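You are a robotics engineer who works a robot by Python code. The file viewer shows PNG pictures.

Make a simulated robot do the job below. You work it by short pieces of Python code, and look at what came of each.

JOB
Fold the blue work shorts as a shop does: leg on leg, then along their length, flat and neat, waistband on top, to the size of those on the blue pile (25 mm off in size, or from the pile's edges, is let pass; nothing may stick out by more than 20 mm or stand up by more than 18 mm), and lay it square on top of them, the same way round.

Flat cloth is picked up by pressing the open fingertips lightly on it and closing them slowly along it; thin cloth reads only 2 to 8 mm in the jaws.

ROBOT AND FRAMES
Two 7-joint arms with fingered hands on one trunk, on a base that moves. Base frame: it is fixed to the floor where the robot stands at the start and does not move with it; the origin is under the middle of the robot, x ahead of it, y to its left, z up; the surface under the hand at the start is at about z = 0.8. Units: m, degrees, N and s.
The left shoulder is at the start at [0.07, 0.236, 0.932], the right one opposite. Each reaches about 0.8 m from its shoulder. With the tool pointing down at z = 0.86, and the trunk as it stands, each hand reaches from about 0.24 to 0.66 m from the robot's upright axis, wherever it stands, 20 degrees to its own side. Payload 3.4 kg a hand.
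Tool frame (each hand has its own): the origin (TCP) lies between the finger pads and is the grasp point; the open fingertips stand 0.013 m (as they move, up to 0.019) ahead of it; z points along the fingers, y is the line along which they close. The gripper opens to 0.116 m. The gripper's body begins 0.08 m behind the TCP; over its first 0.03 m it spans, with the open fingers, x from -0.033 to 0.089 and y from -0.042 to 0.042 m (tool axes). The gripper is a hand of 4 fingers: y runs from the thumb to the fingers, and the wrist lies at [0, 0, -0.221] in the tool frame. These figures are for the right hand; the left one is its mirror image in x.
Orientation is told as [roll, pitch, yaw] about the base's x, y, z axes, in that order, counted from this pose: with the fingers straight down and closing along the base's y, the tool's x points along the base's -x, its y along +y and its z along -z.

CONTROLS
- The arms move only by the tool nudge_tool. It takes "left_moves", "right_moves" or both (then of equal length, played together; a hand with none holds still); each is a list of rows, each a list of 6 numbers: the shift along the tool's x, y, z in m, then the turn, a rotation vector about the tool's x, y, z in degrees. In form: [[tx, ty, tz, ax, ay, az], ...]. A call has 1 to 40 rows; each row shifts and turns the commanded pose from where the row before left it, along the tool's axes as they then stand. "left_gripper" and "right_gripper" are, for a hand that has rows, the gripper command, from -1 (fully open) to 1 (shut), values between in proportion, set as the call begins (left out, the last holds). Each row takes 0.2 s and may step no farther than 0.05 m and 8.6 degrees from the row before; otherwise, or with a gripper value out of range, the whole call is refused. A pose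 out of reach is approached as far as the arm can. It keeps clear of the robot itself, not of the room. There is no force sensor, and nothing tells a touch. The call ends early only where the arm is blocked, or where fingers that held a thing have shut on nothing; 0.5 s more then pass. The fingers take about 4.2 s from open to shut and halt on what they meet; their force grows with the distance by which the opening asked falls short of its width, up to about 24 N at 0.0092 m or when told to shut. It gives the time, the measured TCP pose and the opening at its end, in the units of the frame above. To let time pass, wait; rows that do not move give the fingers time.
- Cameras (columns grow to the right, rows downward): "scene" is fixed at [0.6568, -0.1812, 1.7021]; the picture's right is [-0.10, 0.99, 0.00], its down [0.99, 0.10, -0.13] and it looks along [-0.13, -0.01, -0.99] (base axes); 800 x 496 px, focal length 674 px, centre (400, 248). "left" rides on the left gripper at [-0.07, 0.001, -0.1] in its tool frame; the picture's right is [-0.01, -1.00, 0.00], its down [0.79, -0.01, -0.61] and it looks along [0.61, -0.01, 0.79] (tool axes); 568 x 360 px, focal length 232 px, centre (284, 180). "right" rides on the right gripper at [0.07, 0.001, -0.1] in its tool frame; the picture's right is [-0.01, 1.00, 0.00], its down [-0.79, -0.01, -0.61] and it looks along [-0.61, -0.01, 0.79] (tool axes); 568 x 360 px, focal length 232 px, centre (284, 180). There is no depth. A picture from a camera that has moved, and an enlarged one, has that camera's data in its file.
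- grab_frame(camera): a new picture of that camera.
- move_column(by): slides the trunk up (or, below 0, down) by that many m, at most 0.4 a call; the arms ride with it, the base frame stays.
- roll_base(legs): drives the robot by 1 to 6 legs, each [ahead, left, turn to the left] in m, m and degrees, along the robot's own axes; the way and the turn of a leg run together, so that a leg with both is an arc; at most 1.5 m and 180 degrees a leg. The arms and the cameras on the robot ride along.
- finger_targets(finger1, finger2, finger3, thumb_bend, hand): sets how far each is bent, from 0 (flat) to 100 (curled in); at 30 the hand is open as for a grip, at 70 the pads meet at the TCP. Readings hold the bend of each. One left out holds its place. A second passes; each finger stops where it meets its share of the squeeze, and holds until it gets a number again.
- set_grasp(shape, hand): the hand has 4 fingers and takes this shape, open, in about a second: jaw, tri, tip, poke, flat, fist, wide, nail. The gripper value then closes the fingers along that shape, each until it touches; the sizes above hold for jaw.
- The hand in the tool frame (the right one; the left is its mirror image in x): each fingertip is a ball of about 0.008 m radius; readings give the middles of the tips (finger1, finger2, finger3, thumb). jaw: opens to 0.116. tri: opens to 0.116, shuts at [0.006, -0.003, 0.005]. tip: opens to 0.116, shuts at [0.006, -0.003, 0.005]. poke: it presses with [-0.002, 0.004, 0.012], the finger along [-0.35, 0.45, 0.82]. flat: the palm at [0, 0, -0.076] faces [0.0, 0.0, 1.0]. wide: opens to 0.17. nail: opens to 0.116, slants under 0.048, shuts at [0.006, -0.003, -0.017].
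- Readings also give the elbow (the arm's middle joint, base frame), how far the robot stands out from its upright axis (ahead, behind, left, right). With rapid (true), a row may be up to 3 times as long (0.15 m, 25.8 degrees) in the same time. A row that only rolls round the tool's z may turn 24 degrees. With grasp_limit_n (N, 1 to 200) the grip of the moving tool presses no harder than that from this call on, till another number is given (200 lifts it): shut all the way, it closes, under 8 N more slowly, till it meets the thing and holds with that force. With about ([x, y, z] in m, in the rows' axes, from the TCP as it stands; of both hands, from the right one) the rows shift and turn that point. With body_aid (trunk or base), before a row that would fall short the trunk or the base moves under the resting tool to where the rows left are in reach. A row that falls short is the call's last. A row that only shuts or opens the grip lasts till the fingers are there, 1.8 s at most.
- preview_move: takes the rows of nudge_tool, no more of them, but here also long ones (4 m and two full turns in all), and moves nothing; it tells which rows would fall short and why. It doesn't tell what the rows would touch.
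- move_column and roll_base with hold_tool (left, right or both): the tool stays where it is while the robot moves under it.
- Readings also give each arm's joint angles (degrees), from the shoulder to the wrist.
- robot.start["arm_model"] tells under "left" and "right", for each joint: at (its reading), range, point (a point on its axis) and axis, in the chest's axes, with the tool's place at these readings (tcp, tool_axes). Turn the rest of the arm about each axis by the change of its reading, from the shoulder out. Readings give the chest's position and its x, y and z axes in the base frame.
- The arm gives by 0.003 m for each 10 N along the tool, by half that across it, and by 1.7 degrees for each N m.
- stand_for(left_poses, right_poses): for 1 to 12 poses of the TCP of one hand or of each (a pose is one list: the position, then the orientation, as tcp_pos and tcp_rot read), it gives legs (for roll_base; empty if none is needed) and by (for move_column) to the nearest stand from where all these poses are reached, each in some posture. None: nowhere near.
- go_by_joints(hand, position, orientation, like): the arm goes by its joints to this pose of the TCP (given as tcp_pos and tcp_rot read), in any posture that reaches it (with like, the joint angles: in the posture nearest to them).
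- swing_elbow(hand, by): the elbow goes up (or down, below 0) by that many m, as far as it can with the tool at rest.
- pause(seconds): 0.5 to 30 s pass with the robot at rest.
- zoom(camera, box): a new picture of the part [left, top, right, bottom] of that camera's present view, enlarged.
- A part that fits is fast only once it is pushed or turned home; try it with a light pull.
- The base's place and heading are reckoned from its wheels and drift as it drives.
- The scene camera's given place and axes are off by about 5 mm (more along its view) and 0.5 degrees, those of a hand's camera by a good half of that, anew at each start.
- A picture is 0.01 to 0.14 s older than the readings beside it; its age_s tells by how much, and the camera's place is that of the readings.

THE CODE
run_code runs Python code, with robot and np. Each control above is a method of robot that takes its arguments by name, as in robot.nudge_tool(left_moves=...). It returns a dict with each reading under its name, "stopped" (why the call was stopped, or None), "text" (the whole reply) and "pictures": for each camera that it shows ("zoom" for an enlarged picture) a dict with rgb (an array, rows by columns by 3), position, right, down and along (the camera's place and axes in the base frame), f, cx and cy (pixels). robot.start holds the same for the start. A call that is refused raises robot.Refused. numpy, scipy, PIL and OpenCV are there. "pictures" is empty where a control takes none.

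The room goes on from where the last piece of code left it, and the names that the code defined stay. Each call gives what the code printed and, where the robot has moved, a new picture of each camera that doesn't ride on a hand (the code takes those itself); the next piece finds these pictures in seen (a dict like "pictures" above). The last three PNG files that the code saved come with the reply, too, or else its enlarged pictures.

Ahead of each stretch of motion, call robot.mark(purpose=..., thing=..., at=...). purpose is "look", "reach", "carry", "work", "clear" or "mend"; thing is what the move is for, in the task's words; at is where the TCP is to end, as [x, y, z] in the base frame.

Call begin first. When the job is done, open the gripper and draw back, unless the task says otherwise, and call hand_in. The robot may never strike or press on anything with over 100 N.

Request:
begin()

```text
The code runs in /workdir/runs/start0.
clock: 0.0
left_tcp_pos: [0.4118, 0.0123, 1.075]
left_tcp_rot: [0.2, -0.1, 0.0]
left_opening: 0.116
left_shape: jaw
left_bend: [30.0, 30.0, 30.0, 30.0]
left_fingertips: [[-0.0185, 0.0667, 0.0049], [0.0191, 0.0656, 0.0053], [0.0193, -0.066, 0.0044], [-0.0192, -0.0662, 0.0048]]
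left_joint angles: [159.4, -3.7, -132.1, 54.8, -14.1, 107.5, -47.7]
left_elbow: [0.184, 0.197, 1.18]
right_tcp_pos: [0.3921, -0.3548, 1.0562]
right_tcp_rot: [0.0, 0.0, 0.1]
right_opening: 0.116
right_shape: jaw
right_bend: [30.0, 30.0, 30.0, 30.0]
right_fingertips: [[0.0189, 0.066, 0.0051], [-0.0195, 0.0661, 0.0052], [-0.0185, -0.0661, 0.0049], [0.0195, -0.0656, 0.005]]
right_joint angles: [-1.6, 141.6, 23.9, 80.3, 141.4, -110.1, -77.4]
right_elbow: [0.103, -0.397, 1.153]
trunk travel left (down, up): [-0.439, 0.501]
robot x, y, heading: [0.0007, 0.004, -0.2]
stands out: [0.51, 0.26, 0.3, 0.47]
chest position: [0.0122, -0.0012, 0.9337]
chest axes: [[0.9999, 0.0, -0.0131], [0.0, 1.0, 0.0013], [0.0131, -0.0013, 0.9999]]
at 0 s; pictures: scene
```

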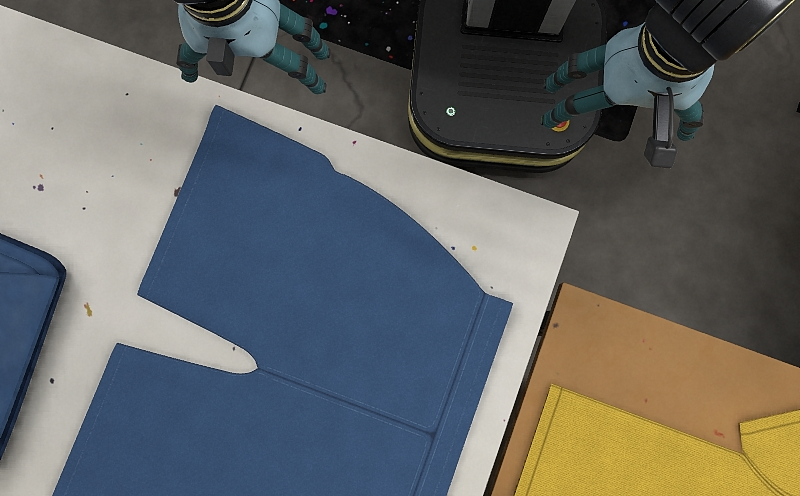

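```python
from PIL import Image
import numpy as np, json
print(robot.start.keys())
def save(p,name,s=1):
    im=Image.fromarray(p['rgb'])
    if s!=1: im=im.resize((int(im.width*s),int(im.height*s)),Image.LANCZOS)
    im.save(name)
P={}
for c in ['scene','left','right']:
    r=robot.grab_frame(camera=c)
    p=r['pictures'][c]; P[c]=p
    print(c,{k:v for k,v in p.items() if k!='rgb'})
    save(p,c+'0.png',2)
print(robot.start['arm_model'])
print(robot.start['text'])
```

```text
dict_keys(['stopped', 'text', 'clock', 'left_tcp_pos', 'left_tcp_rot', 'left_opening', 'left_shape', 'left_bend', 'left_fingertips', 'left_joint angles', 'left_elbow', 'right_tcp_pos', 'right_tcp_rot', 'right_opening', 'right_shape', 'right_bend', 'right_fingertips', 'right_joint angles', 'right_elbow', 'trunk travel left (down, up)', 'robot x, y, heading', 'stands out', 'chest position', 'chest axes', 'pictures', 'arm_model'])
scene {'position': array([ 0.6568, -0.1812,  1.7021]), 'right': array([-0.1041,  0.9946,  0.    ]), 'down': array([ 0.9862,  0.1032, -0.1294]), 'along': array([-0.1287, -0.0135, -0.9916]), 'f': 674.5, 'cx': 400.0, 'cy': 248.0, 'age_s': 0.094}
left {'position': array([0.4824, 0.0116, 1.1748]), 'right': array([ 0.0094, -1.    , -0.0024]), 'down': array([-0.7955, -0.009 ,  0.6059]), 'along': array([-0.6059, -0.0037, -0.7955]), 'f': 232.5, 'cx': 284.0, 'cy': 180.0, 'age_s': 0.091}
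right {'position': array([ 0.323 , -0.3545,  1.1558]), 'right': array([ 0.0072,  1.    , -0.0011]), 'down': array([ 0.795 , -0.005 ,  0.6065]), 'along': array([ 0.6065, -0.0053, -0.795 ]), 'f': 232.5, 'cx': 284.0, 'cy': 180.0, 'age_s': 0.097}
{'left': {'at': [159.39, -3.67, -132.08, 54.78, -14.11, 107.49, -47.73], 'range': [[-66.0, 170.0], [-23.0, 147.0], [-147.0, 147.0], [2.0, 144.0], [-164.0, 164.0], [-115.0, 115.0], [-172.0, 172.0]], 'point': [[0.0578, 0.1704, -0.0008], [0.0578, 0.2373, -0.0009], [0.0857, 0.2321, 0.0761], [0.1682, 0.1988, 0.2481], [0.2337, 0.1473, 0.3056], [0.3776, 0.0149, 0.3715], [0.3791, 0.0149, 0.3166]], 'axis': [[0.0, -1.0, 0.0013], [-0.9405, 0.0004, 0.3397], [-0.339, 0.0628, -0.9387], [0.7126, 0.6685, -0.2126], [-0.6973, 0.6416, -0.3196], [0.6723, 0.74, 0.0188], [-0.0275, -0.0005, 0.9996]], 'slides': [False, False, False, False, False, False, False], 'tcp': [0.3837, 0.015, 0.1502], 'tool_axes': [[-0.9996, -0.0001, -0.0275], [-0.0001, 1.0, 0.0005], [0.0275, 0.0005, -0.9996]]}, 'right': {'at': [-1.63, 141.59, 23.87, 80.27, 141.42, -110.05, -77.39], 'range': [[-66.0, 170.0], [-23.0, 147.0], [-147.0, 147.0], [2.0, 144.0], [-164.0, 164.0], [-115.0, 115.0], [-172.0, 172.0]], 'point': [[0.0578, -0.168, -0.0004], [0.0578, -0.2349, -0.0003], [0.0588, -0.2858, 0.0641], [0.0875, -0.3955, 0.221], [0.1714, -0.3943, 0.2776], [0.3586, -0.3514, 0.3531], [0.3601, -0.3516, 0.2981]], 'axis': [[0.0, -1.0, 0.0013], [-0.9999, 0.0, 0.0154], [0.0121, -0.6203, 0.7843], [-0.3959, 0.7173, 0.5734], [0.907, 0.208, 0.3661], [0.2201, -0.9754, 0.0089], [0.0262, -0.0032, -0.9997]], 'slides': [False, False, False, False, False, False, False], 'tcp': [0.3644, -0.3521, 0.1318], 'tool_axes': [[-0.9997, -0.0019, -0.0262], [-0.0019, 1.0, -0.0033], [0.0262, -0.0032, -0.9997]]}}
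clock: 0.0
left_tcp_pos: [0.4118, 0.0123, 1.075]
left_tcp_rot: [0.2, -0.1, 0.0]
left_opening: 0.116
left_shape: jaw
left_bend: [30.0, 30.0, 30.0, 30.0]
left_fingertips: [[-0.0185, 0.0667, 0.0049], [0.0191, 0.0656, 0.0053], [0.0193, -0.066, 0.0044], [-0.0192, -0.0662, 0.0048]]
left_joint angles: [159.4, -3.7, -132.1, 54.8, -14.1, 107.5, -47.7]
left_elbow: [0.184, 0.197, 1.18]
right_tcp_pos: [0.3921, -0.3548, 1.0562]
right_tcp_rot: [0.0, 0.0, 0.1]
right_opening: 0.116
right_shape: jaw
right_bend: [30.0, 30.0, 30.0, 30.0]
right_fingertips: [[0.0189, 0.066, 0.0051], [-0.0195, 0.0661, 0.0052], [-0.0185, -0.0661, 0.0049], [0.0195, -0.0656, 0.005]]
right_joint angles: [-1.6, 141.6, 23.9, 80.3, 141.4, -110.1, -77.4]
right_elbow: [0.103, -0.397, 1.153]
trunk travel left (down, up): [-0.439, 0.501]
robot x, y, heading: [0.0007, 0.004, -0.2]
stands out: [0.51, 0.26, 0.3, 0.47]
chest position: [0.0122, -0.0012, 0.9337]
chest axes: [[0.9999, 0.0, -0.0131], [0.0, 1.0, 0.0013], [0.0131, -0.0013, 0.9999]]
at 0 s; pictures: scene0.png, left0.png, right0.png
```

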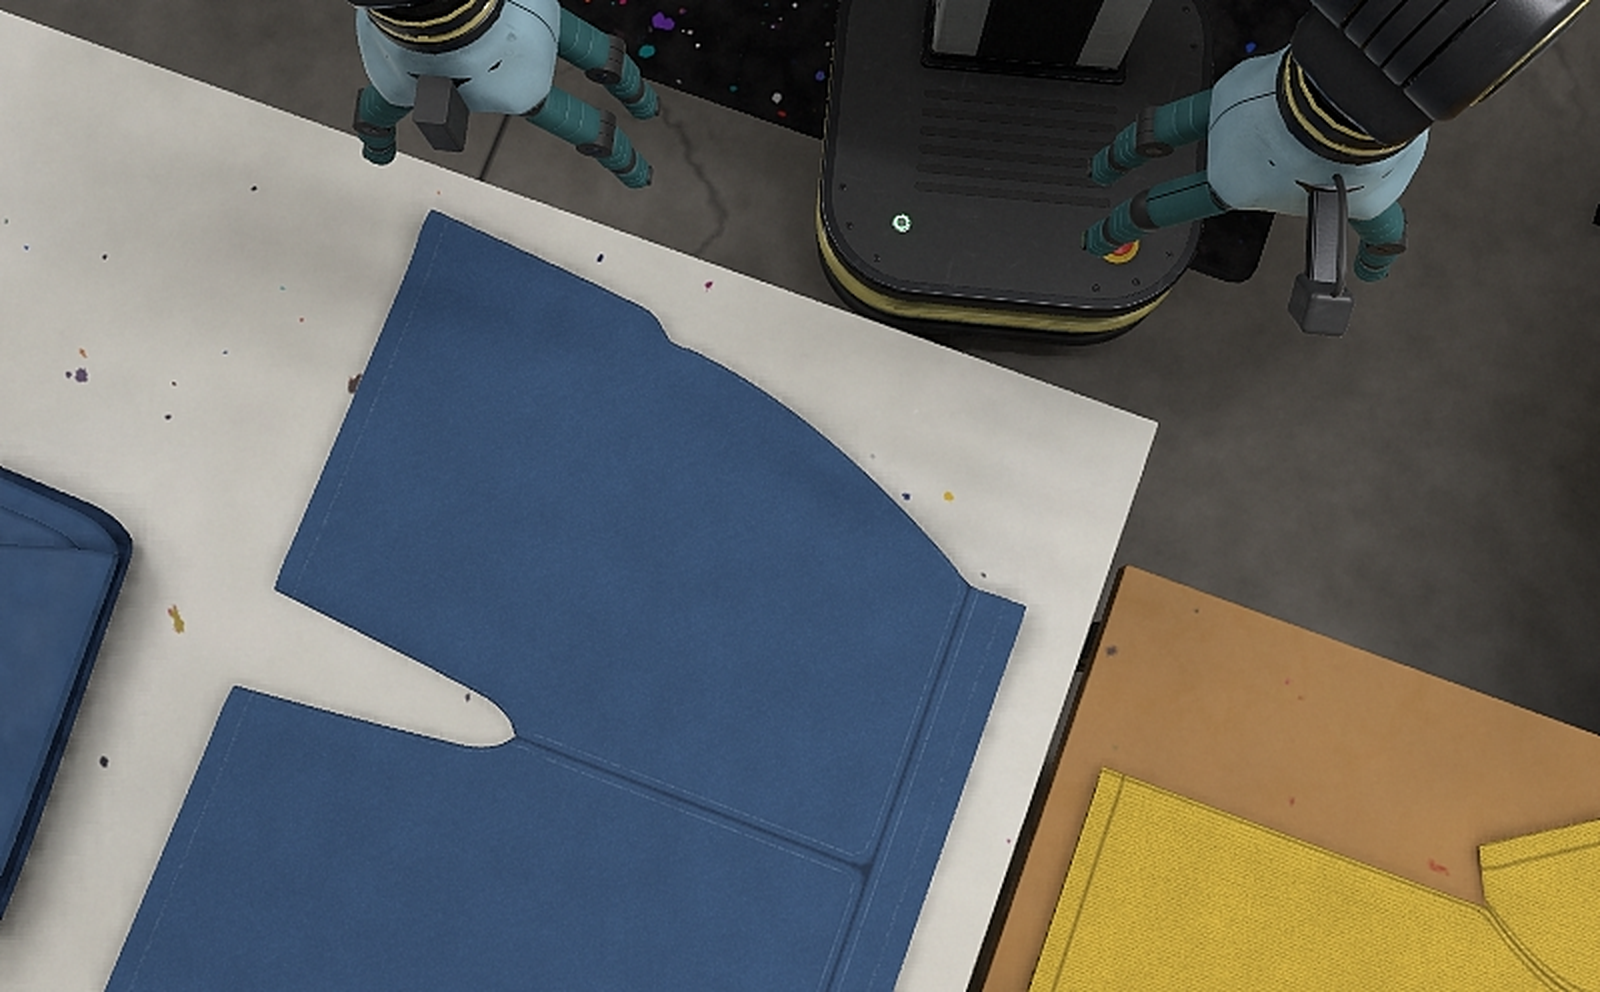

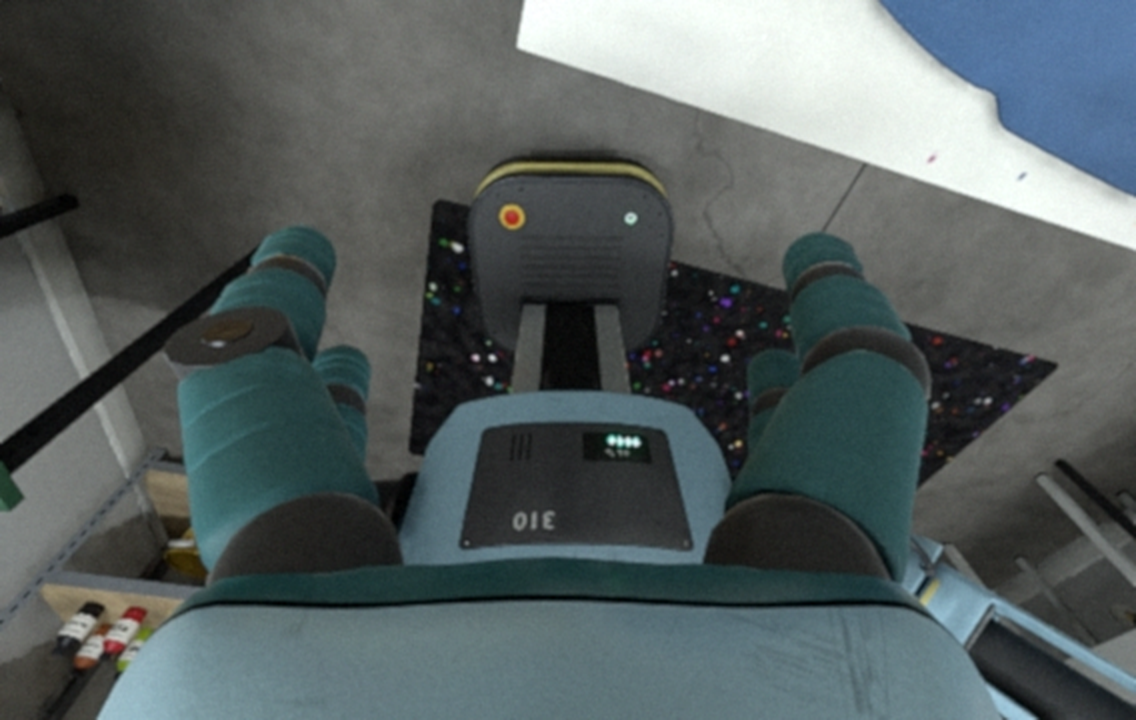

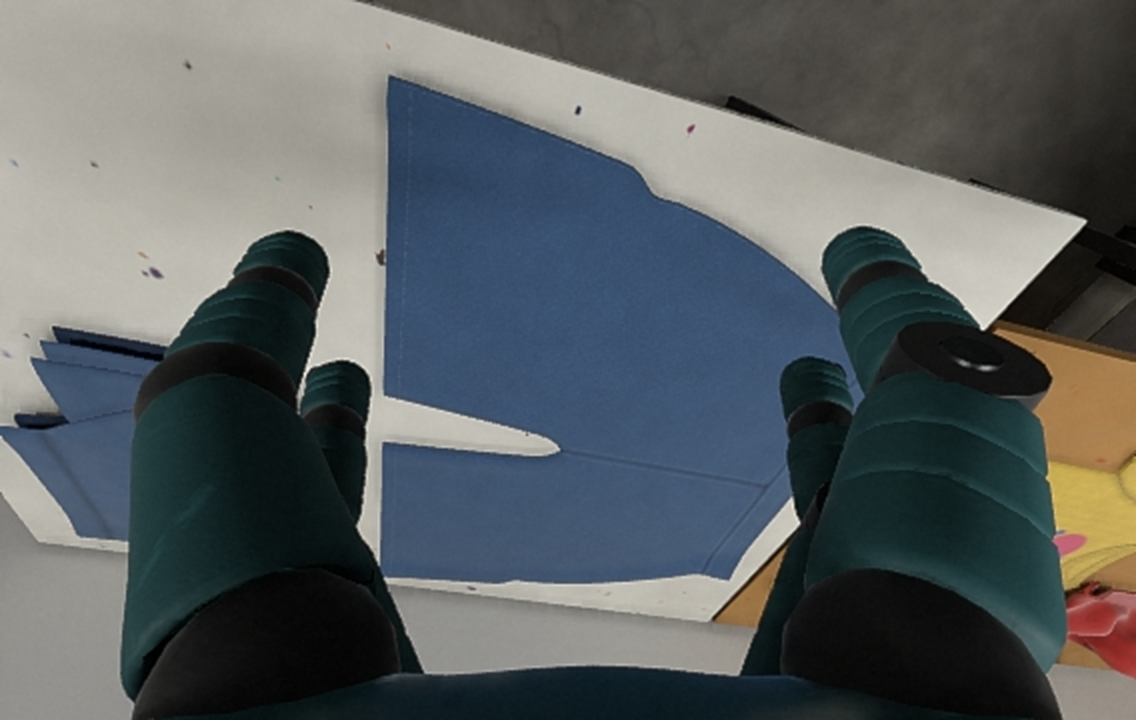

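```python
import cv2
from scipy.spatial.transform import Rotation as Rot
def ray(p,u,v):
    d=p['along']+p['right']*(u-p['cx'])/p['f']+p['down']*(v-p['cy'])/p['f']
    return d
def px2w(p,u,v,z=0.8):
    d=ray(p,u,v); t=(z-p['position'][2])/d[2]
    return p['position']+t*d
def w2px(p,X):
    d=np.asarray(X)-p['position']
    a=d@p['along']
    return np.stack([p['cx']+p['f']*(d@p['right'])/a,p['cy']+p['f']*(d@p['down'])/a],-1)
def tri(obs):
    A=np.zeros((3,3));b=np.zeros(3)
    for p,u,v in obs:
        d=ray(p,u,v);d=d/np.linalg.norm(d)
        M=np.eye(3)-np.outer(d,d);A+=M;b+=M@p['position']
    X=np.linalg.solve(A,b)
    return X,[np.round(w2px(p,X)-[u,v],1) for p,u,v in obs]
S=P['scene'];R=P['right'];L=P['left']
pts={'hemNearOuter':((216,105),(194.5,37.5)),'hemNearInner':((138,294.5),(192.5,198)),'hemFarInner':((117,343),(191.5,221.5)),'crotch':((258,368),(280,225)),'tablecorner':((578.5,211.5),(543,110.5)),'spotblue':((300,129),(289,55)),'spotpink':((354.5,142.5),(345.3,64.3)),'spot3':((127,94),(94,32.5)),'wbcenter':((433,433.5),(382,243.5))}
for k,(a,b) in pts.items():
    X,e=tri([(S,*a),(R,*b)])
    print(k,X.round(4),e,px2w(S,*a).round(4),px2w(R,*b).round(4))
print(tri([(S,578.5,211.5),(L,258.7,24)]))
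print(tri([(S,354.5,142.5),(L,466,79),(R,345.3,64.3)]))
print(tri([(S,300,129),(L,511,88),(R,289,55)]))
for k,a in {'wbNear':(512.5,303),'wbNearSeam':(485,292.5),'notch':(335,170),'notch2':(324,154),'pile1':(66,270),'pile2':(0,233),'pile3':(0,458),'edge0':(0,7)}.items():
    print(k,px2w(S,*a).round(4))
for k,a in {'farhem':(191,288),'farwb':(364,289.5),'tabfar':(356,311),'tabfarR':(18,270)}.items():
    print(k,px2w(R,*a).round(4))
```

```text
hemNearOuter [ 0.3605 -0.477   0.7798] [array([-1.6, -0.4]), array([ 1.7, -0. ])] [ 0.3673 -0.4682  0.8   ] [ 0.3585 -0.4726  0.8   ]
hemNearInner [ 0.6379 -0.5393  0.801 ] [array([-3.2, -0.8]), array([ 2.2, -0.3])] [ 0.6385 -0.5353  0.8   ] [ 0.6396 -0.5445  0.8   ]
hemFarInner [ 0.7041 -0.5564  0.8039] [array([-3.7, -0.9]), array([ 2.2, -0.4])] [ 0.7049 -0.5531  0.8   ] [ 0.7095 -0.564   0.8   ]
crotch [ 0.718  -0.3646  0.803 ] [array([-1.7,  0.1]), array([ 0.9, -0.2])] [ 0.7179 -0.363   0.8   ] [ 0.7222 -0.3668  0.8   ]
tablecorner [0.462  0.0443 0.8018] [array([ 1.8, -2.1]), array([-3.1,  1.6])] [0.4647 0.0425 0.8   ] [0.4602 0.0496 0.8   ]
spotblue [ 0.3834 -0.3497  0.7823] [array([ 1.1, -0.3]), array([-1.1,  0.6])] [ 0.3893 -0.348   0.8   ] [ 0.3799 -0.3485  0.8   ]
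spotpink [ 0.3957 -0.2698  0.7892] [array([ 1.8, -1. ]), array([-1.9,  1.3])] [ 0.4005 -0.271   0.8   ] [ 0.392  -0.2699  0.8   ]
spot3 [ 0.3557 -0.6065  0.7839] [array([-3.7, -2.8]), array([5.5, 2. ])] [ 0.3645 -0.5934  0.8   ] [ 0.3521 -0.6018  0.8   ]
wbcenter [ 0.7763 -0.1265  0.8102] [array([-0.4,  0.1]), array([ 0.2, -0. ])] [ 0.7775 -0.1254  0.8   ] [ 0.79   -0.1201  0.8   ]
(array([0.4581798 , 0.04932353, 0.77088891]), [array([-0.3, -0.3]), array([-0.3, -0.3])])
(array([ 0.39432053, -0.27000645,  0.79257253]), [array([ 1.6, -2.7]), array([ 0.7, -2.1]), array([-1.4,  0.7])])
(array([ 0.38189812, -0.34926641,  0.79007923]), [array([ 0.8, -3. ]), array([ 0.8, -2.6]), array([-0.7,  0.4])])
wbNear [ 0.5977 -0.0364  0.8   ]
wbNearSeam [ 0.5876 -0.0742  0.8   ]
notch [ 0.4418 -0.2932  0.8   ]
notch2 [ 0.4211 -0.3109  0.8   ]
pile1 [ 0.616  -0.6365  0.8   ]
pile2 [ 0.5757 -0.7338  0.8   ]
pile3 [ 0.8667 -0.6806  0.8   ]
edge0 [ 0.2567 -0.7921  0.8   ]
farhem [ 0.998  -0.6373  0.8   ]
farwb [ 1.0094 -0.1197  0.8   ]
tabfar [ 1.1518 -0.118   0.8   ]
tabfarR [ 0.8997 -1.0874  0.8   ]
at 0 s; pictures: none, as the robot has not moved
```

```python
def ortho(p,z=0.8,x0=0.2,x1=1.25,y0=-1.25,y1=0.25,res=0.001,th=0.0,org=(0,0),grid=0.1):
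    # rows: forward up, columns: left -> right
    xs=np.arange(x1,x0,-res);ys=np.arange(y1,y0,-res)
    X,Y=np.meshgrid(xs,ys,indexing='ij')
    c,s=np.cos(th),np.sin(th)
    W=np.stack([org[0]+c*X-s*Y,org[1]+s*X+c*Y,np.full_like(X,z)],-1)
    uv=w2px(p,W)
    a=(W-p['position'])@p['along']
    uv[a<=0.01]=-10
    im=cv2.remap(p['rgb'],(uv[...,0]-0.5).astype(np.float32),(uv[...,1]-0.5).astype(np.float32),cv2.INTER_CUBIC)
    im=np.ascontiguousarray(im)
    if grid:
        ov=im.copy()
        for g in np.arange(np.ceil(x0/grid)*grid,x1,grid):
            r=int(round((x1-g)/res));cv2.line(ov,(0,r),(im.shape[1],r),(255,255,0),1);cv2.putText(im,'%.2f'%g,(2,r-2),0,0.45,(255,0,0),1);cv2.putText(ov,'%.2f'%g,(2,r-2),0,0.45,(255,0,0),1)
        for g in np.arange(np.ceil(y0/grid)*grid,y1,grid):
            cc=int(round((y1-g)/res));cv2.line(ov,(cc,0),(cc,im.shape[0]),(255,255,0),1);cv2.putText(im,'%.2f'%g,(cc+2,12),0,0.45,(255,0,0),1);cv2.putText(ov,'%.2f'%g,(cc+2,12),0,0.45,(255,0,0),1)
        im=cv2.addWeighted(im,0.65,ov,0.35,0)
    return im
th=np.radians(-14)
Image.fromarray(ortho(S,th=th,x0=0.35,x1=1.25,y0=-1.0,y1=0.3)).save('o1.png')
Image.fromarray(ortho(R,th=th,x0=0.35,x1=1.25,y0=-1.0,y1=0.3)).save('o2.png')
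z=robot.zoom(camera='right',box=[0,140,120,290])
save(z['pictures']['zoom'],'z1.png'); print({k:(v if k!='rgb' else v.shape) for k,v in z['pictures']['zoom'].items()})
```

```text
{'position': array([ 0.323 , -0.3545,  1.1558]), 'right': array([ 0.0072,  1.    , -0.0011]), 'down': array([ 0.795 , -0.005 ,  0.6065]), 'along': array([ 0.6065, -0.0053, -0.795 ]), 'f': 557.9, 'cx': 681.6, 'cy': 96.0, 'age_s': 0.097, 'rgb': (360, 568, 3)}
at 0 s; pictures: o1.png, o2.png, z1.png
```

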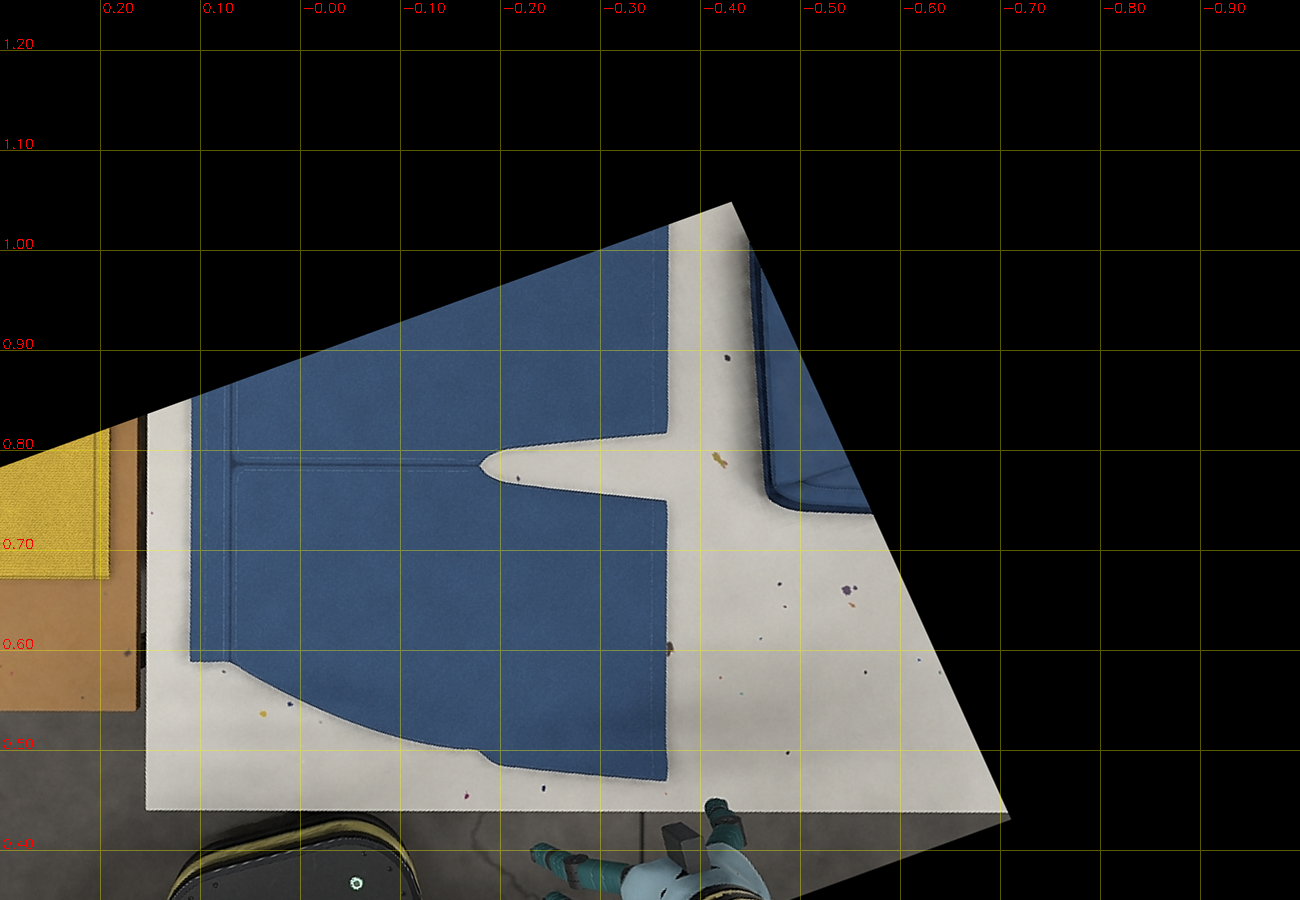

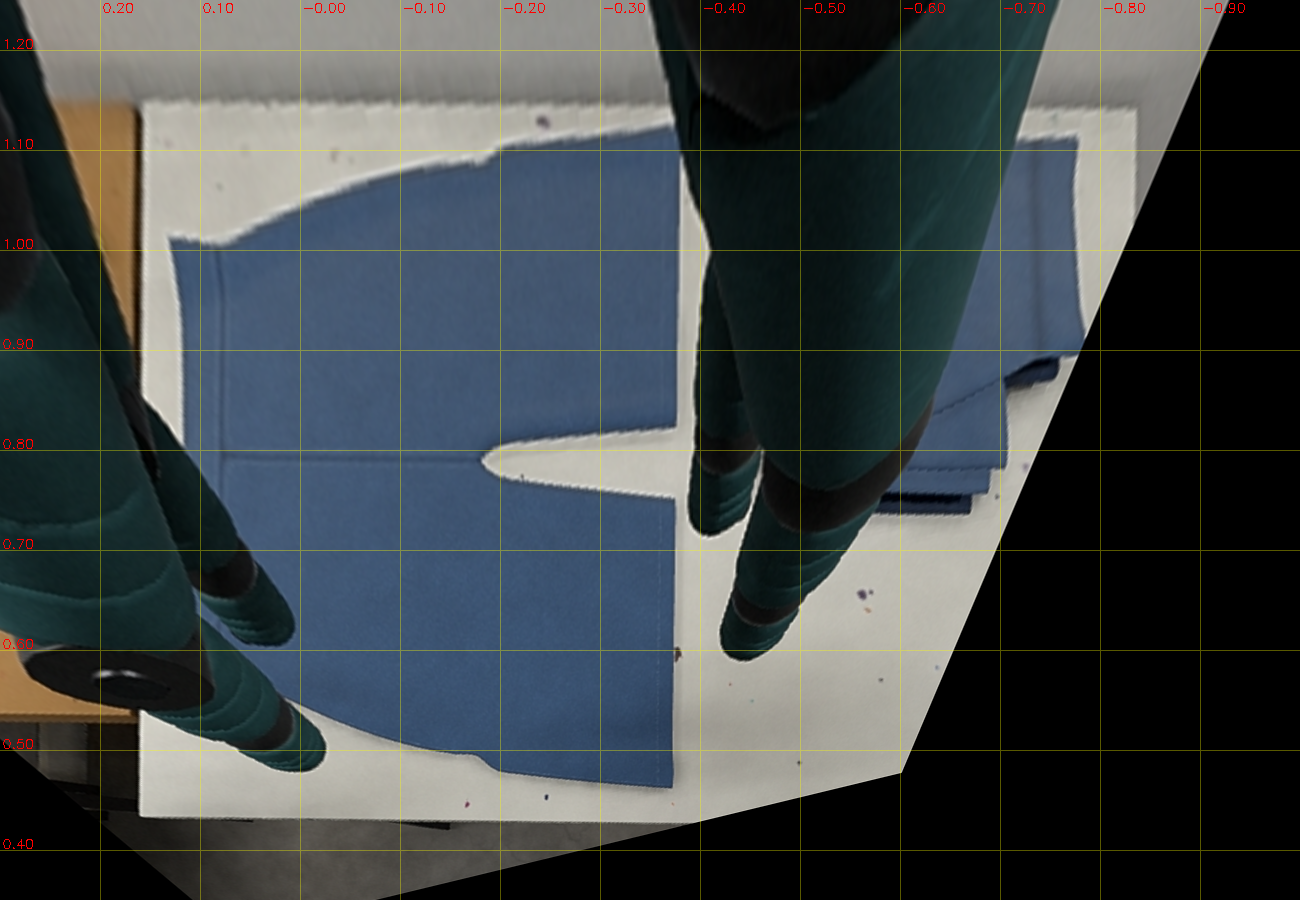

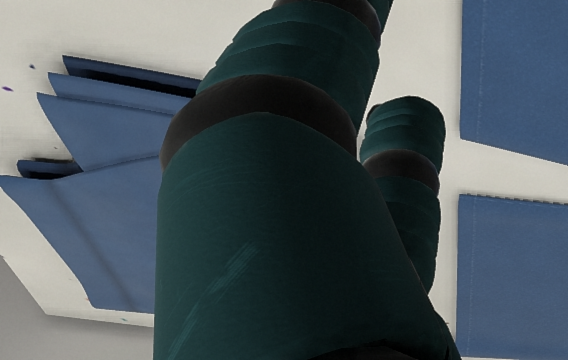

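```python
for i,b in enumerate([[0,200,160,496],[110,80,380,250],[400,250,600,496]]):
    z=robot.zoom(camera='scene',box=b)
    save(z['pictures']['zoom'],'z%d.png'%i,1.5); print({k:(v if k!='rgb' else v.shape) for k,v in z['pictures']['zoom'].items()})
```

```text
{'position': array([ 0.6568, -0.1812,  1.7021]), 'right': array([-0.1041,  0.9946,  0.    ]), 'down': array([ 0.9862,  0.1032, -0.1294]), 'along': array([-0.1287, -0.0135, -0.9916]), 'f': 1130.2, 'cx': 670.3, 'cy': 80.4, 'age_s': 0.094, 'rgb': (496, 800, 3)}
{'position': array([ 0.6568, -0.1812,  1.7021]), 'right': array([-0.1041,  0.9946,  0.    ]), 'down': array([ 0.9862,  0.1032, -0.1294]), 'along': array([-0.1287, -0.0135, -0.9916]), 'f': 1967.8, 'cx': 852.2, 'cy': 490.2, 'age_s': 0.094, 'rgb': (496, 800, 3)}
{'position': array([ 0.6568, -0.1812,  1.7021]), 'right': array([-0.1041,  0.9946,  0.    ]), 'down': array([ 0.9862,  0.1032, -0.1294]), 'along': array([-0.1287, -0.0135, -0.9916]), 'f': 1359.9, 'cx': 198.4, 'cy': -4.0, 'age_s': 0.094, 'rgb': (496, 800, 3)}
at 0 s; pictures: z0.png, z1.png, z2.png
```

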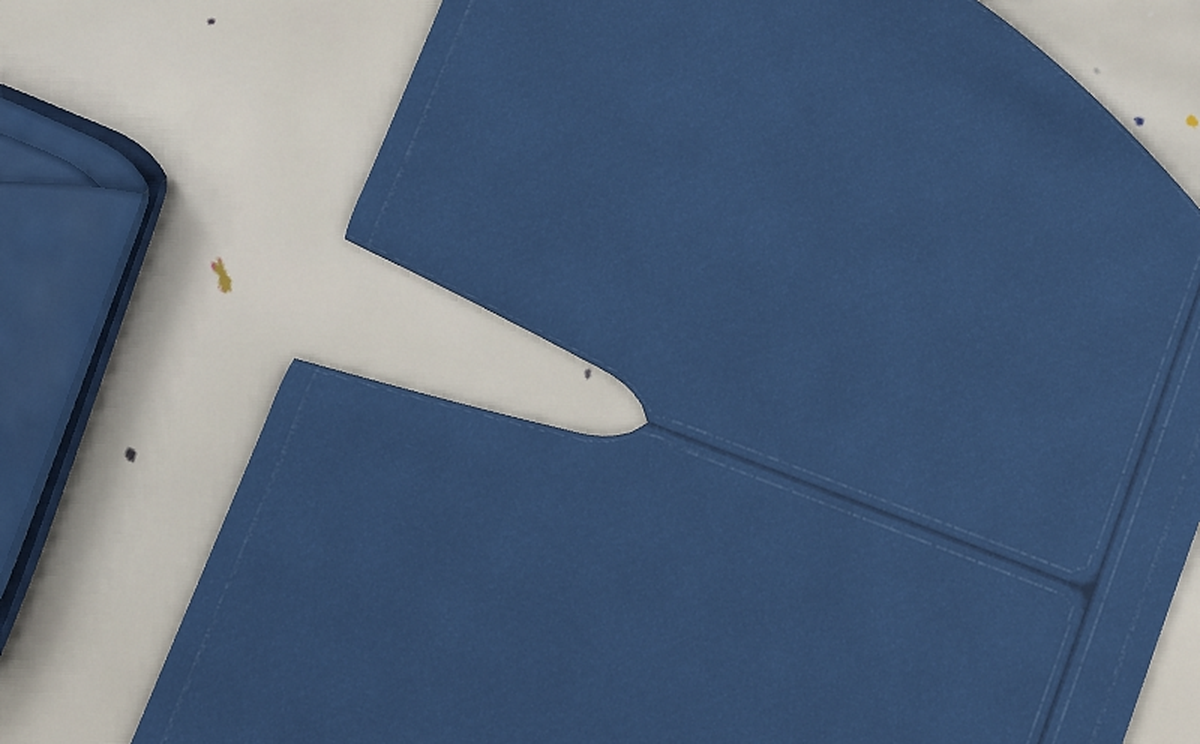

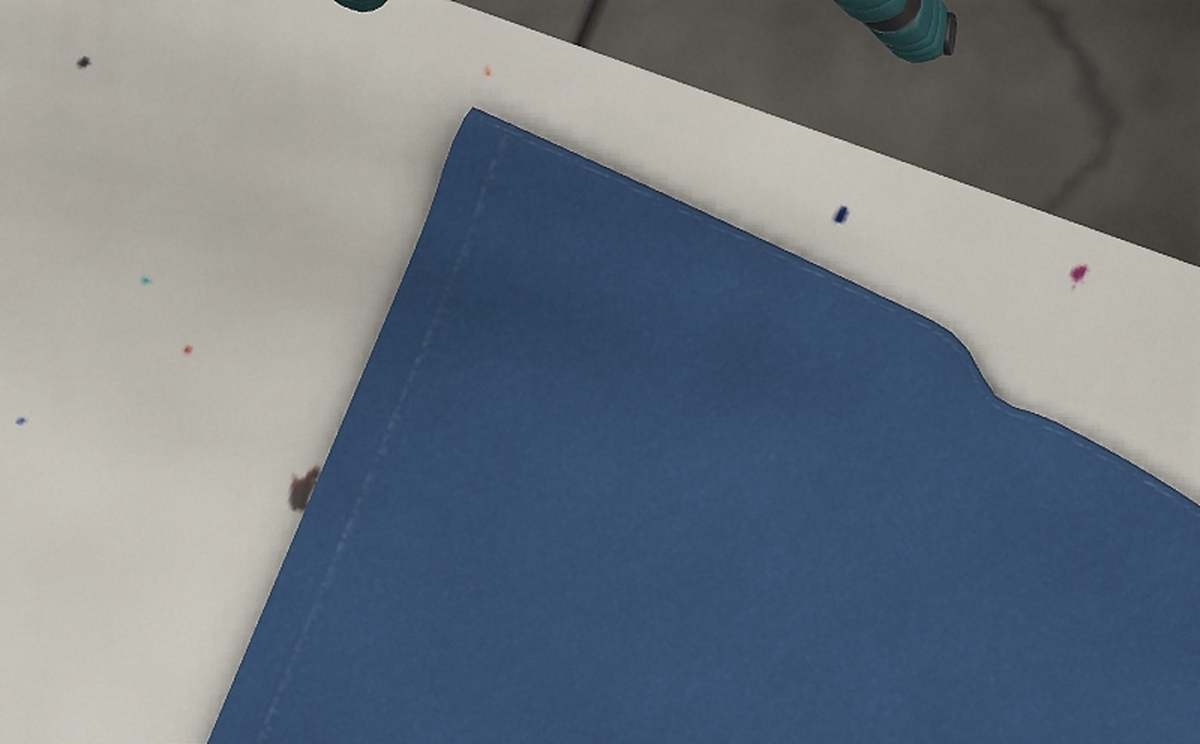

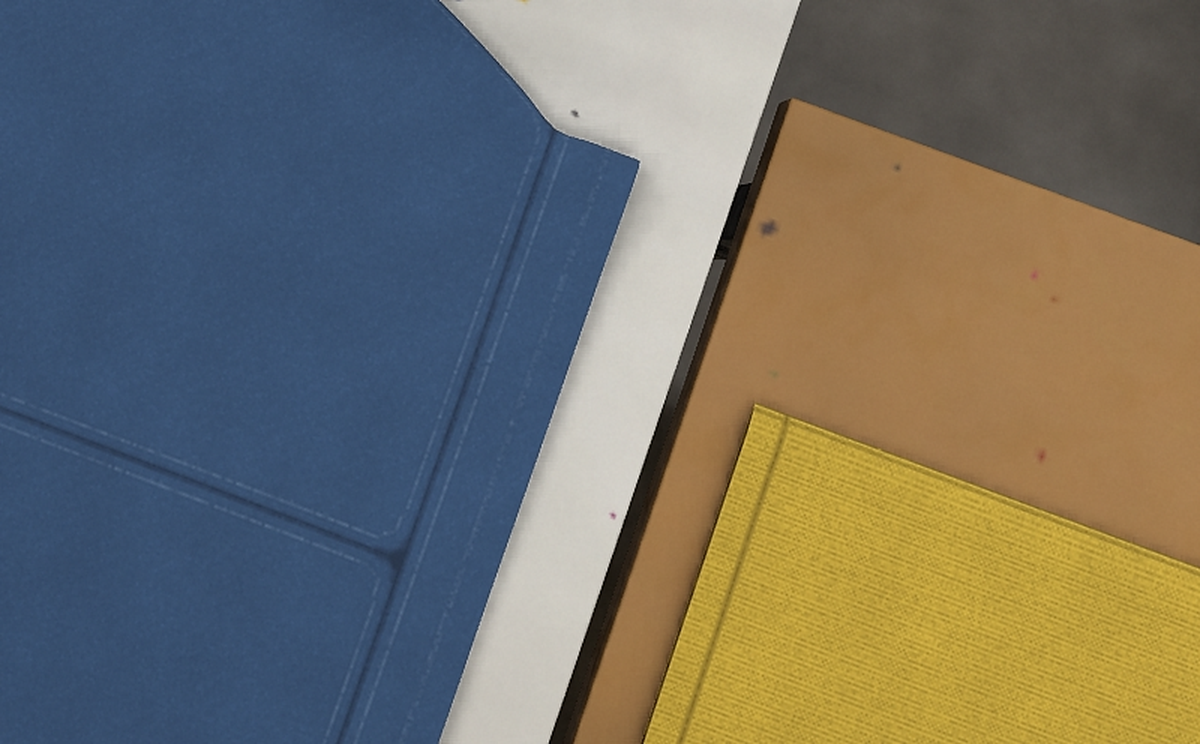

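```python
import time
z=robot.zoom(camera='left',box=[170,60,400,300]); ZL=z['pictures']['zoom']
save(ZL,'z0.png',2); print({k:(v if k!='rgb' else v.shape) for k,v in ZL.items()})
z=robot.zoom(camera='scene',box=[380,0,660,190]); ZS=z['pictures']['zoom']
save(ZS,'z1.png',1.5); print({k:(v if k!='rgb' else v.shape) for k,v in ZS.items()})
z=robot.zoom(camera='right',box=[340,20,568,200]); ZR=z['pictures']['zoom']
save(ZR,'z2.png',2); print({k:(v if k!='rgb' else v.shape) for k,v in ZR.items()})
```

```text
{'position': array([0.4824, 0.0116, 1.1748]), 'right': array([ 0.0094, -1.    , -0.0024]), 'down': array([-0.7955, -0.009 ,  0.6059]), 'along': array([-0.6059, -0.0037, -0.7955]), 'f': 348.7, 'cx': 282.5, 'cy': 180.0, 'age_s': 0.091, 'rgb': (360, 568, 3)}
{'position': array([ 0.6568, -0.1812,  1.7021]), 'right': array([-0.1041,  0.9946,  0.    ]), 'down': array([ 0.9862,  0.1032, -0.1294]), 'along': array([-0.1287, -0.0135, -0.9916]), 'f': 1760.7, 'cx': 86.7, 'cy': 647.4, 'age_s': 0.094, 'rgb': (496, 800, 3)}
{'position': array([ 0.323 , -0.3545,  1.1558]), 'right': array([ 0.0072,  1.    , -0.0011]), 'down': array([ 0.795 , -0.005 ,  0.6065]), 'along': array([ 0.6065, -0.0053, -0.795 ]), 'f': 464.9, 'cx': 0.0, 'cy': 320.0, 'age_s': 0.097, 'rgb': (360, 568, 3)}
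at 0 s; pictures: z0.png, z1.png, z2.png
```

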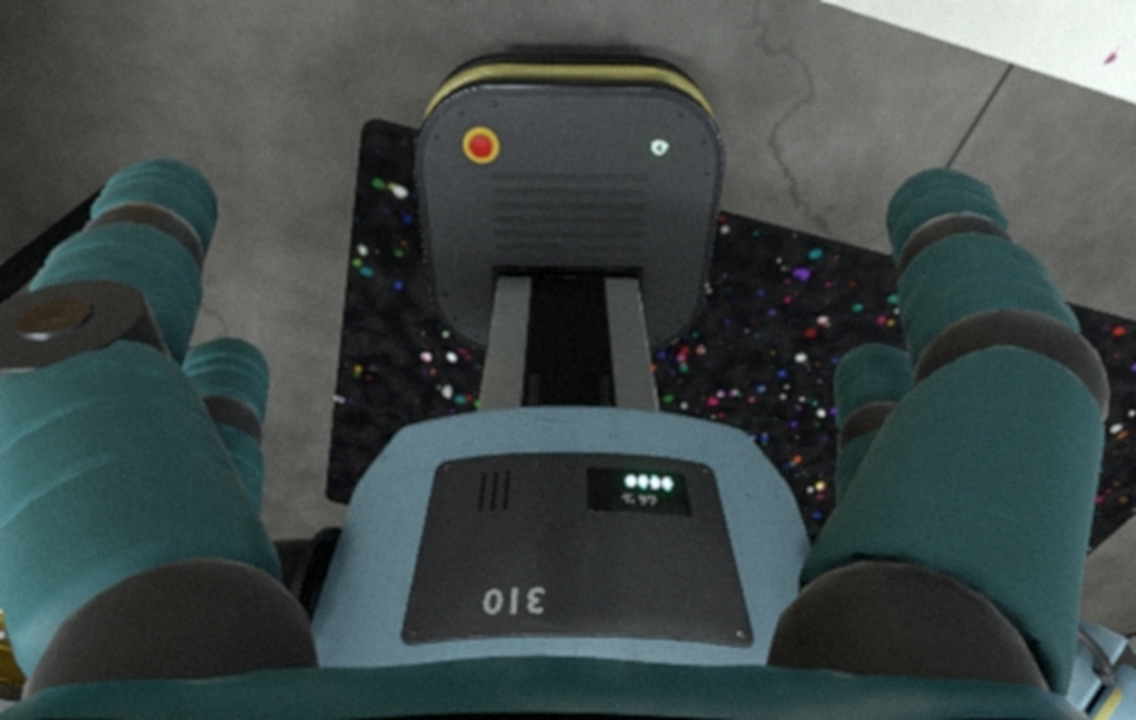

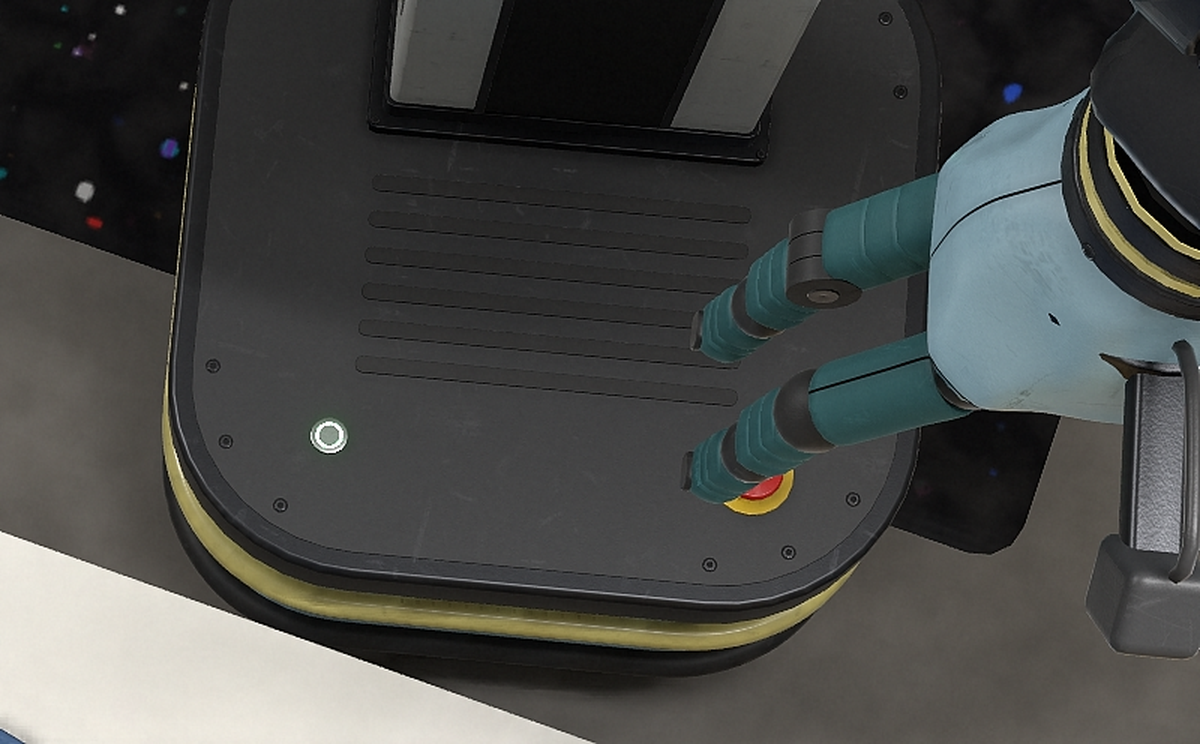

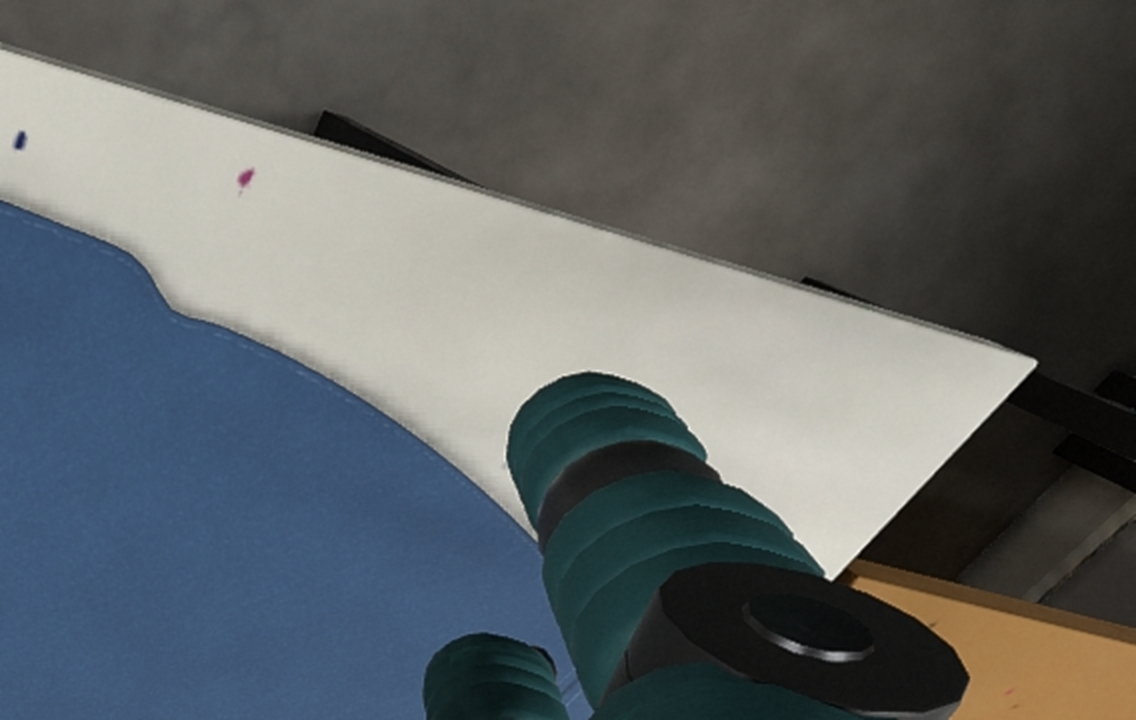

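```python
def T(X):  # base->table
    X=np.asarray(X,float);c,s=np.cos(th),np.sin(th)
    o=X.copy();o[...,0]=c*X[...,0]+s*X[...,1];o[...,1]=-s*X[...,0]+c*X[...,1];return o
def B(X):
    X=np.asarray(X,float);c,s=np.cos(th),np.sin(th)
    o=X.copy();o[...,0]=c*X[...,0]-s*X[...,1];o[...,1]=s*X[...,0]+c*X[...,1];return o
np.set_printoptions(precision=4,suppress=True,linewidth=160)
print('btn',tri([(ZS,329/1.5,437/1.5),(ZL,659/2,147/2)]))
print('estop',tri([(ZS,757/1.5,483/1.5),(ZL,481/2,145/2)]))
print('colR',tri([(ZS,388/1.5,103/1.5),(ZL,638/2,278/2)]))
print('colL',tri([(ZS,755/1.5,134/1.5),(ZL,497/2,278/2)]))
for z in (0.15,0.2,0.25):
    print('bumper',z,px2w(ZS,520/1.5,632/1.5,z),px2w(ZL,570/2,62/2,z), px2w(ZS,163/1.5,430/1.5,z))
# chest lower front edge / panel at assumed x
for x in (0.08,0.10,0.12,0.14,0.16):
    o=[]
    for u,v in [(570,408),(570,453),(570,638),(345,505),(805,505),(405,428),(745,432)]:
        d=ray(ZL,u/2,v/2);t=(x-ZL['position'][0])/d[0];o.append((ZL['position']+t*d)[1:].round(3))
    print(x,o)
for (u,v) in [(325,112),(480,184),(805,278)]:
    print([T(px2w(ZR,u/2,v/2,z)).round(3) for z in (0,0.05,0.3,0.7)])
```

```text
btn (array([ 0.1406, -0.1189,  0.2338]), [array([ 1.2, -5.7]), array([ 0.3, -1.9])])
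estop (array([0.1593, 0.1187, 0.2833]), [array([ 2.3, -6. ]), array([ 0.4, -2. ])])
colR (array([-0.0505, -0.1034,  0.2625]), [array([ 3.3, -5.2]), array([ 0.8, -1.5])])
colL (array([-0.0471,  0.1067,  0.2739]), [array([ 4.7, -3.9]), array([ 1.1, -1.2])])
bumper 0.15 [0.2259 0.01   0.15  ] [0.224  0.0048 0.15  ] [ 0.1228 -0.217   0.15  ]
bumper 0.2 [0.2398 0.0038 0.2   ] [0.2366 0.0051 0.2   ] [ 0.14   -0.2158  0.2   ]
bumper 0.25 [ 0.2536 -0.0023  0.25  ] [0.2492 0.0054 0.25  ] [ 0.1572 -0.2147  0.25  ]
0.08 [array([0.005, 0.716]), array([0.005, 0.771]), array([0.005, 0.933]), array([0.173, 0.827]), array([-0.172,  0.824]), array([0.144, 0.743]), array([-0.143,  0.744])]
0.1 [array([0.005, 0.738]), array([0.005, 0.791]), array([0.006, 0.945]), array([0.165, 0.845]), array([-0.163,  0.841]), array([0.137, 0.764]), array([-0.135,  0.766])]
0.12 [array([0.005, 0.761]), array([0.005, 0.811]), array([0.006, 0.957]), array([0.157, 0.862]), array([-0.153,  0.859]), array([0.13 , 0.786]), array([-0.127,  0.787])]
0.14 [array([0.006, 0.784]), array([0.006, 0.831]), array([0.006, 0.969]), array([0.149, 0.879]), array([-0.144,  0.876]), array([0.124, 0.807]), array([-0.12 ,  0.808])]
0.16 [array([0.006, 0.807]), array([0.006, 0.851]), array([0.007, 0.981]), array([0.141, 0.896]), array([-0.135,  0.893]), array([0.117, 0.829]), array([-0.112,  0.83 ])]
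[array([0.469, 0.114, 0.   ]), array([0.466, 0.098, 0.05 ]), array([0.451, 0.016, 0.3  ]), array([ 0.427, -0.116,  0.7  ])]
[array([0.494, 0.317, 0.   ]), array([0.49 , 0.292, 0.05 ]), array([0.469, 0.166, 0.3  ]), array([ 0.437, -0.036,  0.7  ])]
[array([0.495, 0.753, 0.   ]), array([0.491, 0.709, 0.05 ]), array([0.47 , 0.489, 0.3  ]), array([0.437, 0.136, 0.7  ])]
at 0 s; pictures: none, as the robot has not moved
```

```python
from scipy.optimize import least_squares
from scipy.spatial.transform import Slerp
R0=np.diag([-1.,1,-1])
def rpy2R(r): return Rot.from_euler('xyz',r,degrees=True).as_matrix()@R0
def R2rpy(Rm): return Rot.from_matrix(Rm@R0.T).as_euler('xyz',degrees=True)
AM=robot.start['arm_model']
def fk(h,q):
    m=AM[h];Rm=np.eye(3);t=np.zeros(3);pts=[]
    for i in range(7):
        a=np.array(m['axis'][i]);a=a/np.linalg.norm(a);p=np.array(m['point'][i])
        pts.append(Rm@p+t)
        Ri=Rot.from_rotvec(a*np.radians(q[i]-m['at'][i])).as_matrix()
        t=Rm@(p-Ri@p)+t;Rm=Rm@Ri
    return Rm@np.array(m['tcp'])+t,Rm@np.array(m['tool_axes']).T,np.array(pts)
st=robot.start
C=np.array(st['chest axes']).T;cp=np.array(st['chest position'])
for h in ('left','right'):
    p,Rm,pts=fk(h,st[h+'_joint angles']);print(cp+C@p,R2rpy(C@Rm),cp+C@pts[3])
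    print('zero',fk(h,[0]*7)[2], fk(h,[0]*7)[0])
def Rz(a): return Rot.from_euler('z',a,degrees=True).as_matrix()
def Ry(a): return Rot.from_euler('y',a,degrees=True).as_matrix()
def Rx(a): return Rot.from_euler('x',a,degrees=True).as_matrix()
RT=Rz(-14)
def toolR(yaw,out=0,left=0):
    # table frame: yaw of the hand, fingers leaning outward (+u) by out, and to the left (+v) by left
    return RT@Rx(left)@Ry(-out)@Rz(yaw)@R0
def ik(h,p,Rm,q0,stand,w=0.02):
    u0,v0,hd,zc=stand
    Cb=Rz(hd-14);o=B([u0,v0,zc])+Cb@np.array([0.012,0,0])
    pl=Cb.T@(p-o);Rl=Cb.T@Rm
    rg=np.array(AM[h]['range'])
    def f(q):
        a,b,_=fk(h,q)
        return np.r_[(a-pl)*1000,Rot.from_matrix(b@Rl.T).as_rotvec()*200,w*(q-q0)]
    s=least_squares(f,np.clip(q0,rg[:,0]+3.1,rg[:,1]-3.1),bounds=(rg[:,0]+3,rg[:,1]-3))
    a,b,pts=fk(h,s.x)
    return s.x,np.linalg.norm(s.fun[:6]),T(o+Cb@pts[3])
for yaw in (90,-90):
  for h,pp in (('right',[1.052,-0.336,0.812]),('left',[0.936,0.079,0.812])):
    for stand in [(0.37,-0.21,14,1.05),(0.39,-0.21,12,1.05)]:
        q,e,el=ik(h,B(pp),toolR(yaw),np.array(st[h+'_joint angles']),stand)
        print(yaw,h,stand,q.round(0),round(e,1),el)
for yaw in (90,-90):
    print(robot.stand_for(left_poses=[list(B([0.936,0.079,0.812]))+list(R2rpy(toolR(yaw)))],right_poses=[list(B([1.052,-0.336,0.812]))+list(R2rpy(toolR(yaw)))]))
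```

```text
[0.3977 0.0136 1.0787] [ 0.1517 -0.8094  0.0338] [0.1836 0.1971 1.1798]
zero [[ 0.0578  0.1704 -0.0008]
 [ 0.0578  0.2373 -0.0009]
 [ 0.0588  0.2371 -0.0829]
 [ 0.09    0.2369 -0.2741]
 [ 0.0626  0.2368 -0.3715]
 [ 0.0653  0.2365 -0.5778]
 [ 0.0661  0.2365 -0.6328]] [ 0.0683  0.2362 -0.7992]
[ 0.378  -0.3534  1.0604] [-0.1621 -0.733   0.1543] [ 0.1025 -0.3969  1.1531]
zero [[ 0.0578 -0.168  -0.0004]
 [ 0.0578 -0.2349 -0.0003]
 [ 0.0589 -0.235  -0.0824]
 [ 0.0901 -0.2352 -0.2734]
 [ 0.0627 -0.2354 -0.3709]
 [ 0.0653 -0.2357 -0.5772]
 [ 0.0661 -0.2358 -0.6322]] [ 0.0683 -0.236  -0.7986]
90 right (0.37, -0.21, 14, 1.05) [ -63.  144.   40.   72.  123.  -59. -146.] 47.9 [ 0.7391 -0.5104  1.1384]
90 right (0.39, -0.21, 12, 1.05) [ -63.  144.   42.   76.  120.  -59. -143.] 46.8 [ 0.7484 -0.5223  1.1393]
90 left (0.37, -0.21, 14, 1.05) [ 106.    4. -144.   43.  -38.   72.    8.] 0.0 [0.6411 0.103  1.1066]
90 left (0.39, -0.21, 12, 1.05) [ 113.   12. -144.   60.  -41.   66.   14.] 0.0 [0.6533 0.1282 1.136 ]
-90 right (0.37, -0.21, 14, 1.05) [-63. 144.  40.  72. 123. -59.  34.] 47.8 [ 0.7391 -0.5104  1.1383]
-90 right (0.39, -0.21, 12, 1.05) [-63. 144.  42.  76. 120. -59.  37.] 46.7 [ 0.7484 -0.5223  1.1393]
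-90 left (0.37, -0.21, 14, 1.05) [ 103.    7. -134.   43.  -49.   74. -169.] 0.0 [0.6399 0.1146 1.0967]
-90 left (0.39, -0.21, 12, 1.05) [ 111.   14. -138.   60.  -48.   68. -164.] 0.0 [0.6522 0.1385 1.1273]
{'stopped': None, 'text': 'legs: [[0.375, -0.3, 0.0]]\nby: 0.1', 'legs': [[0.375, -0.3, 0.0]], 'by': 0.1, 'pictures': {}}
{'stopped': None, 'text': 'legs: [[0.375, -0.3, 0.0]]\nby: 0.1', 'legs': [[0.375, -0.3, 0.0]], 'by': 0.1, 'pictures': {}}
at 0 s; pictures: scene
```

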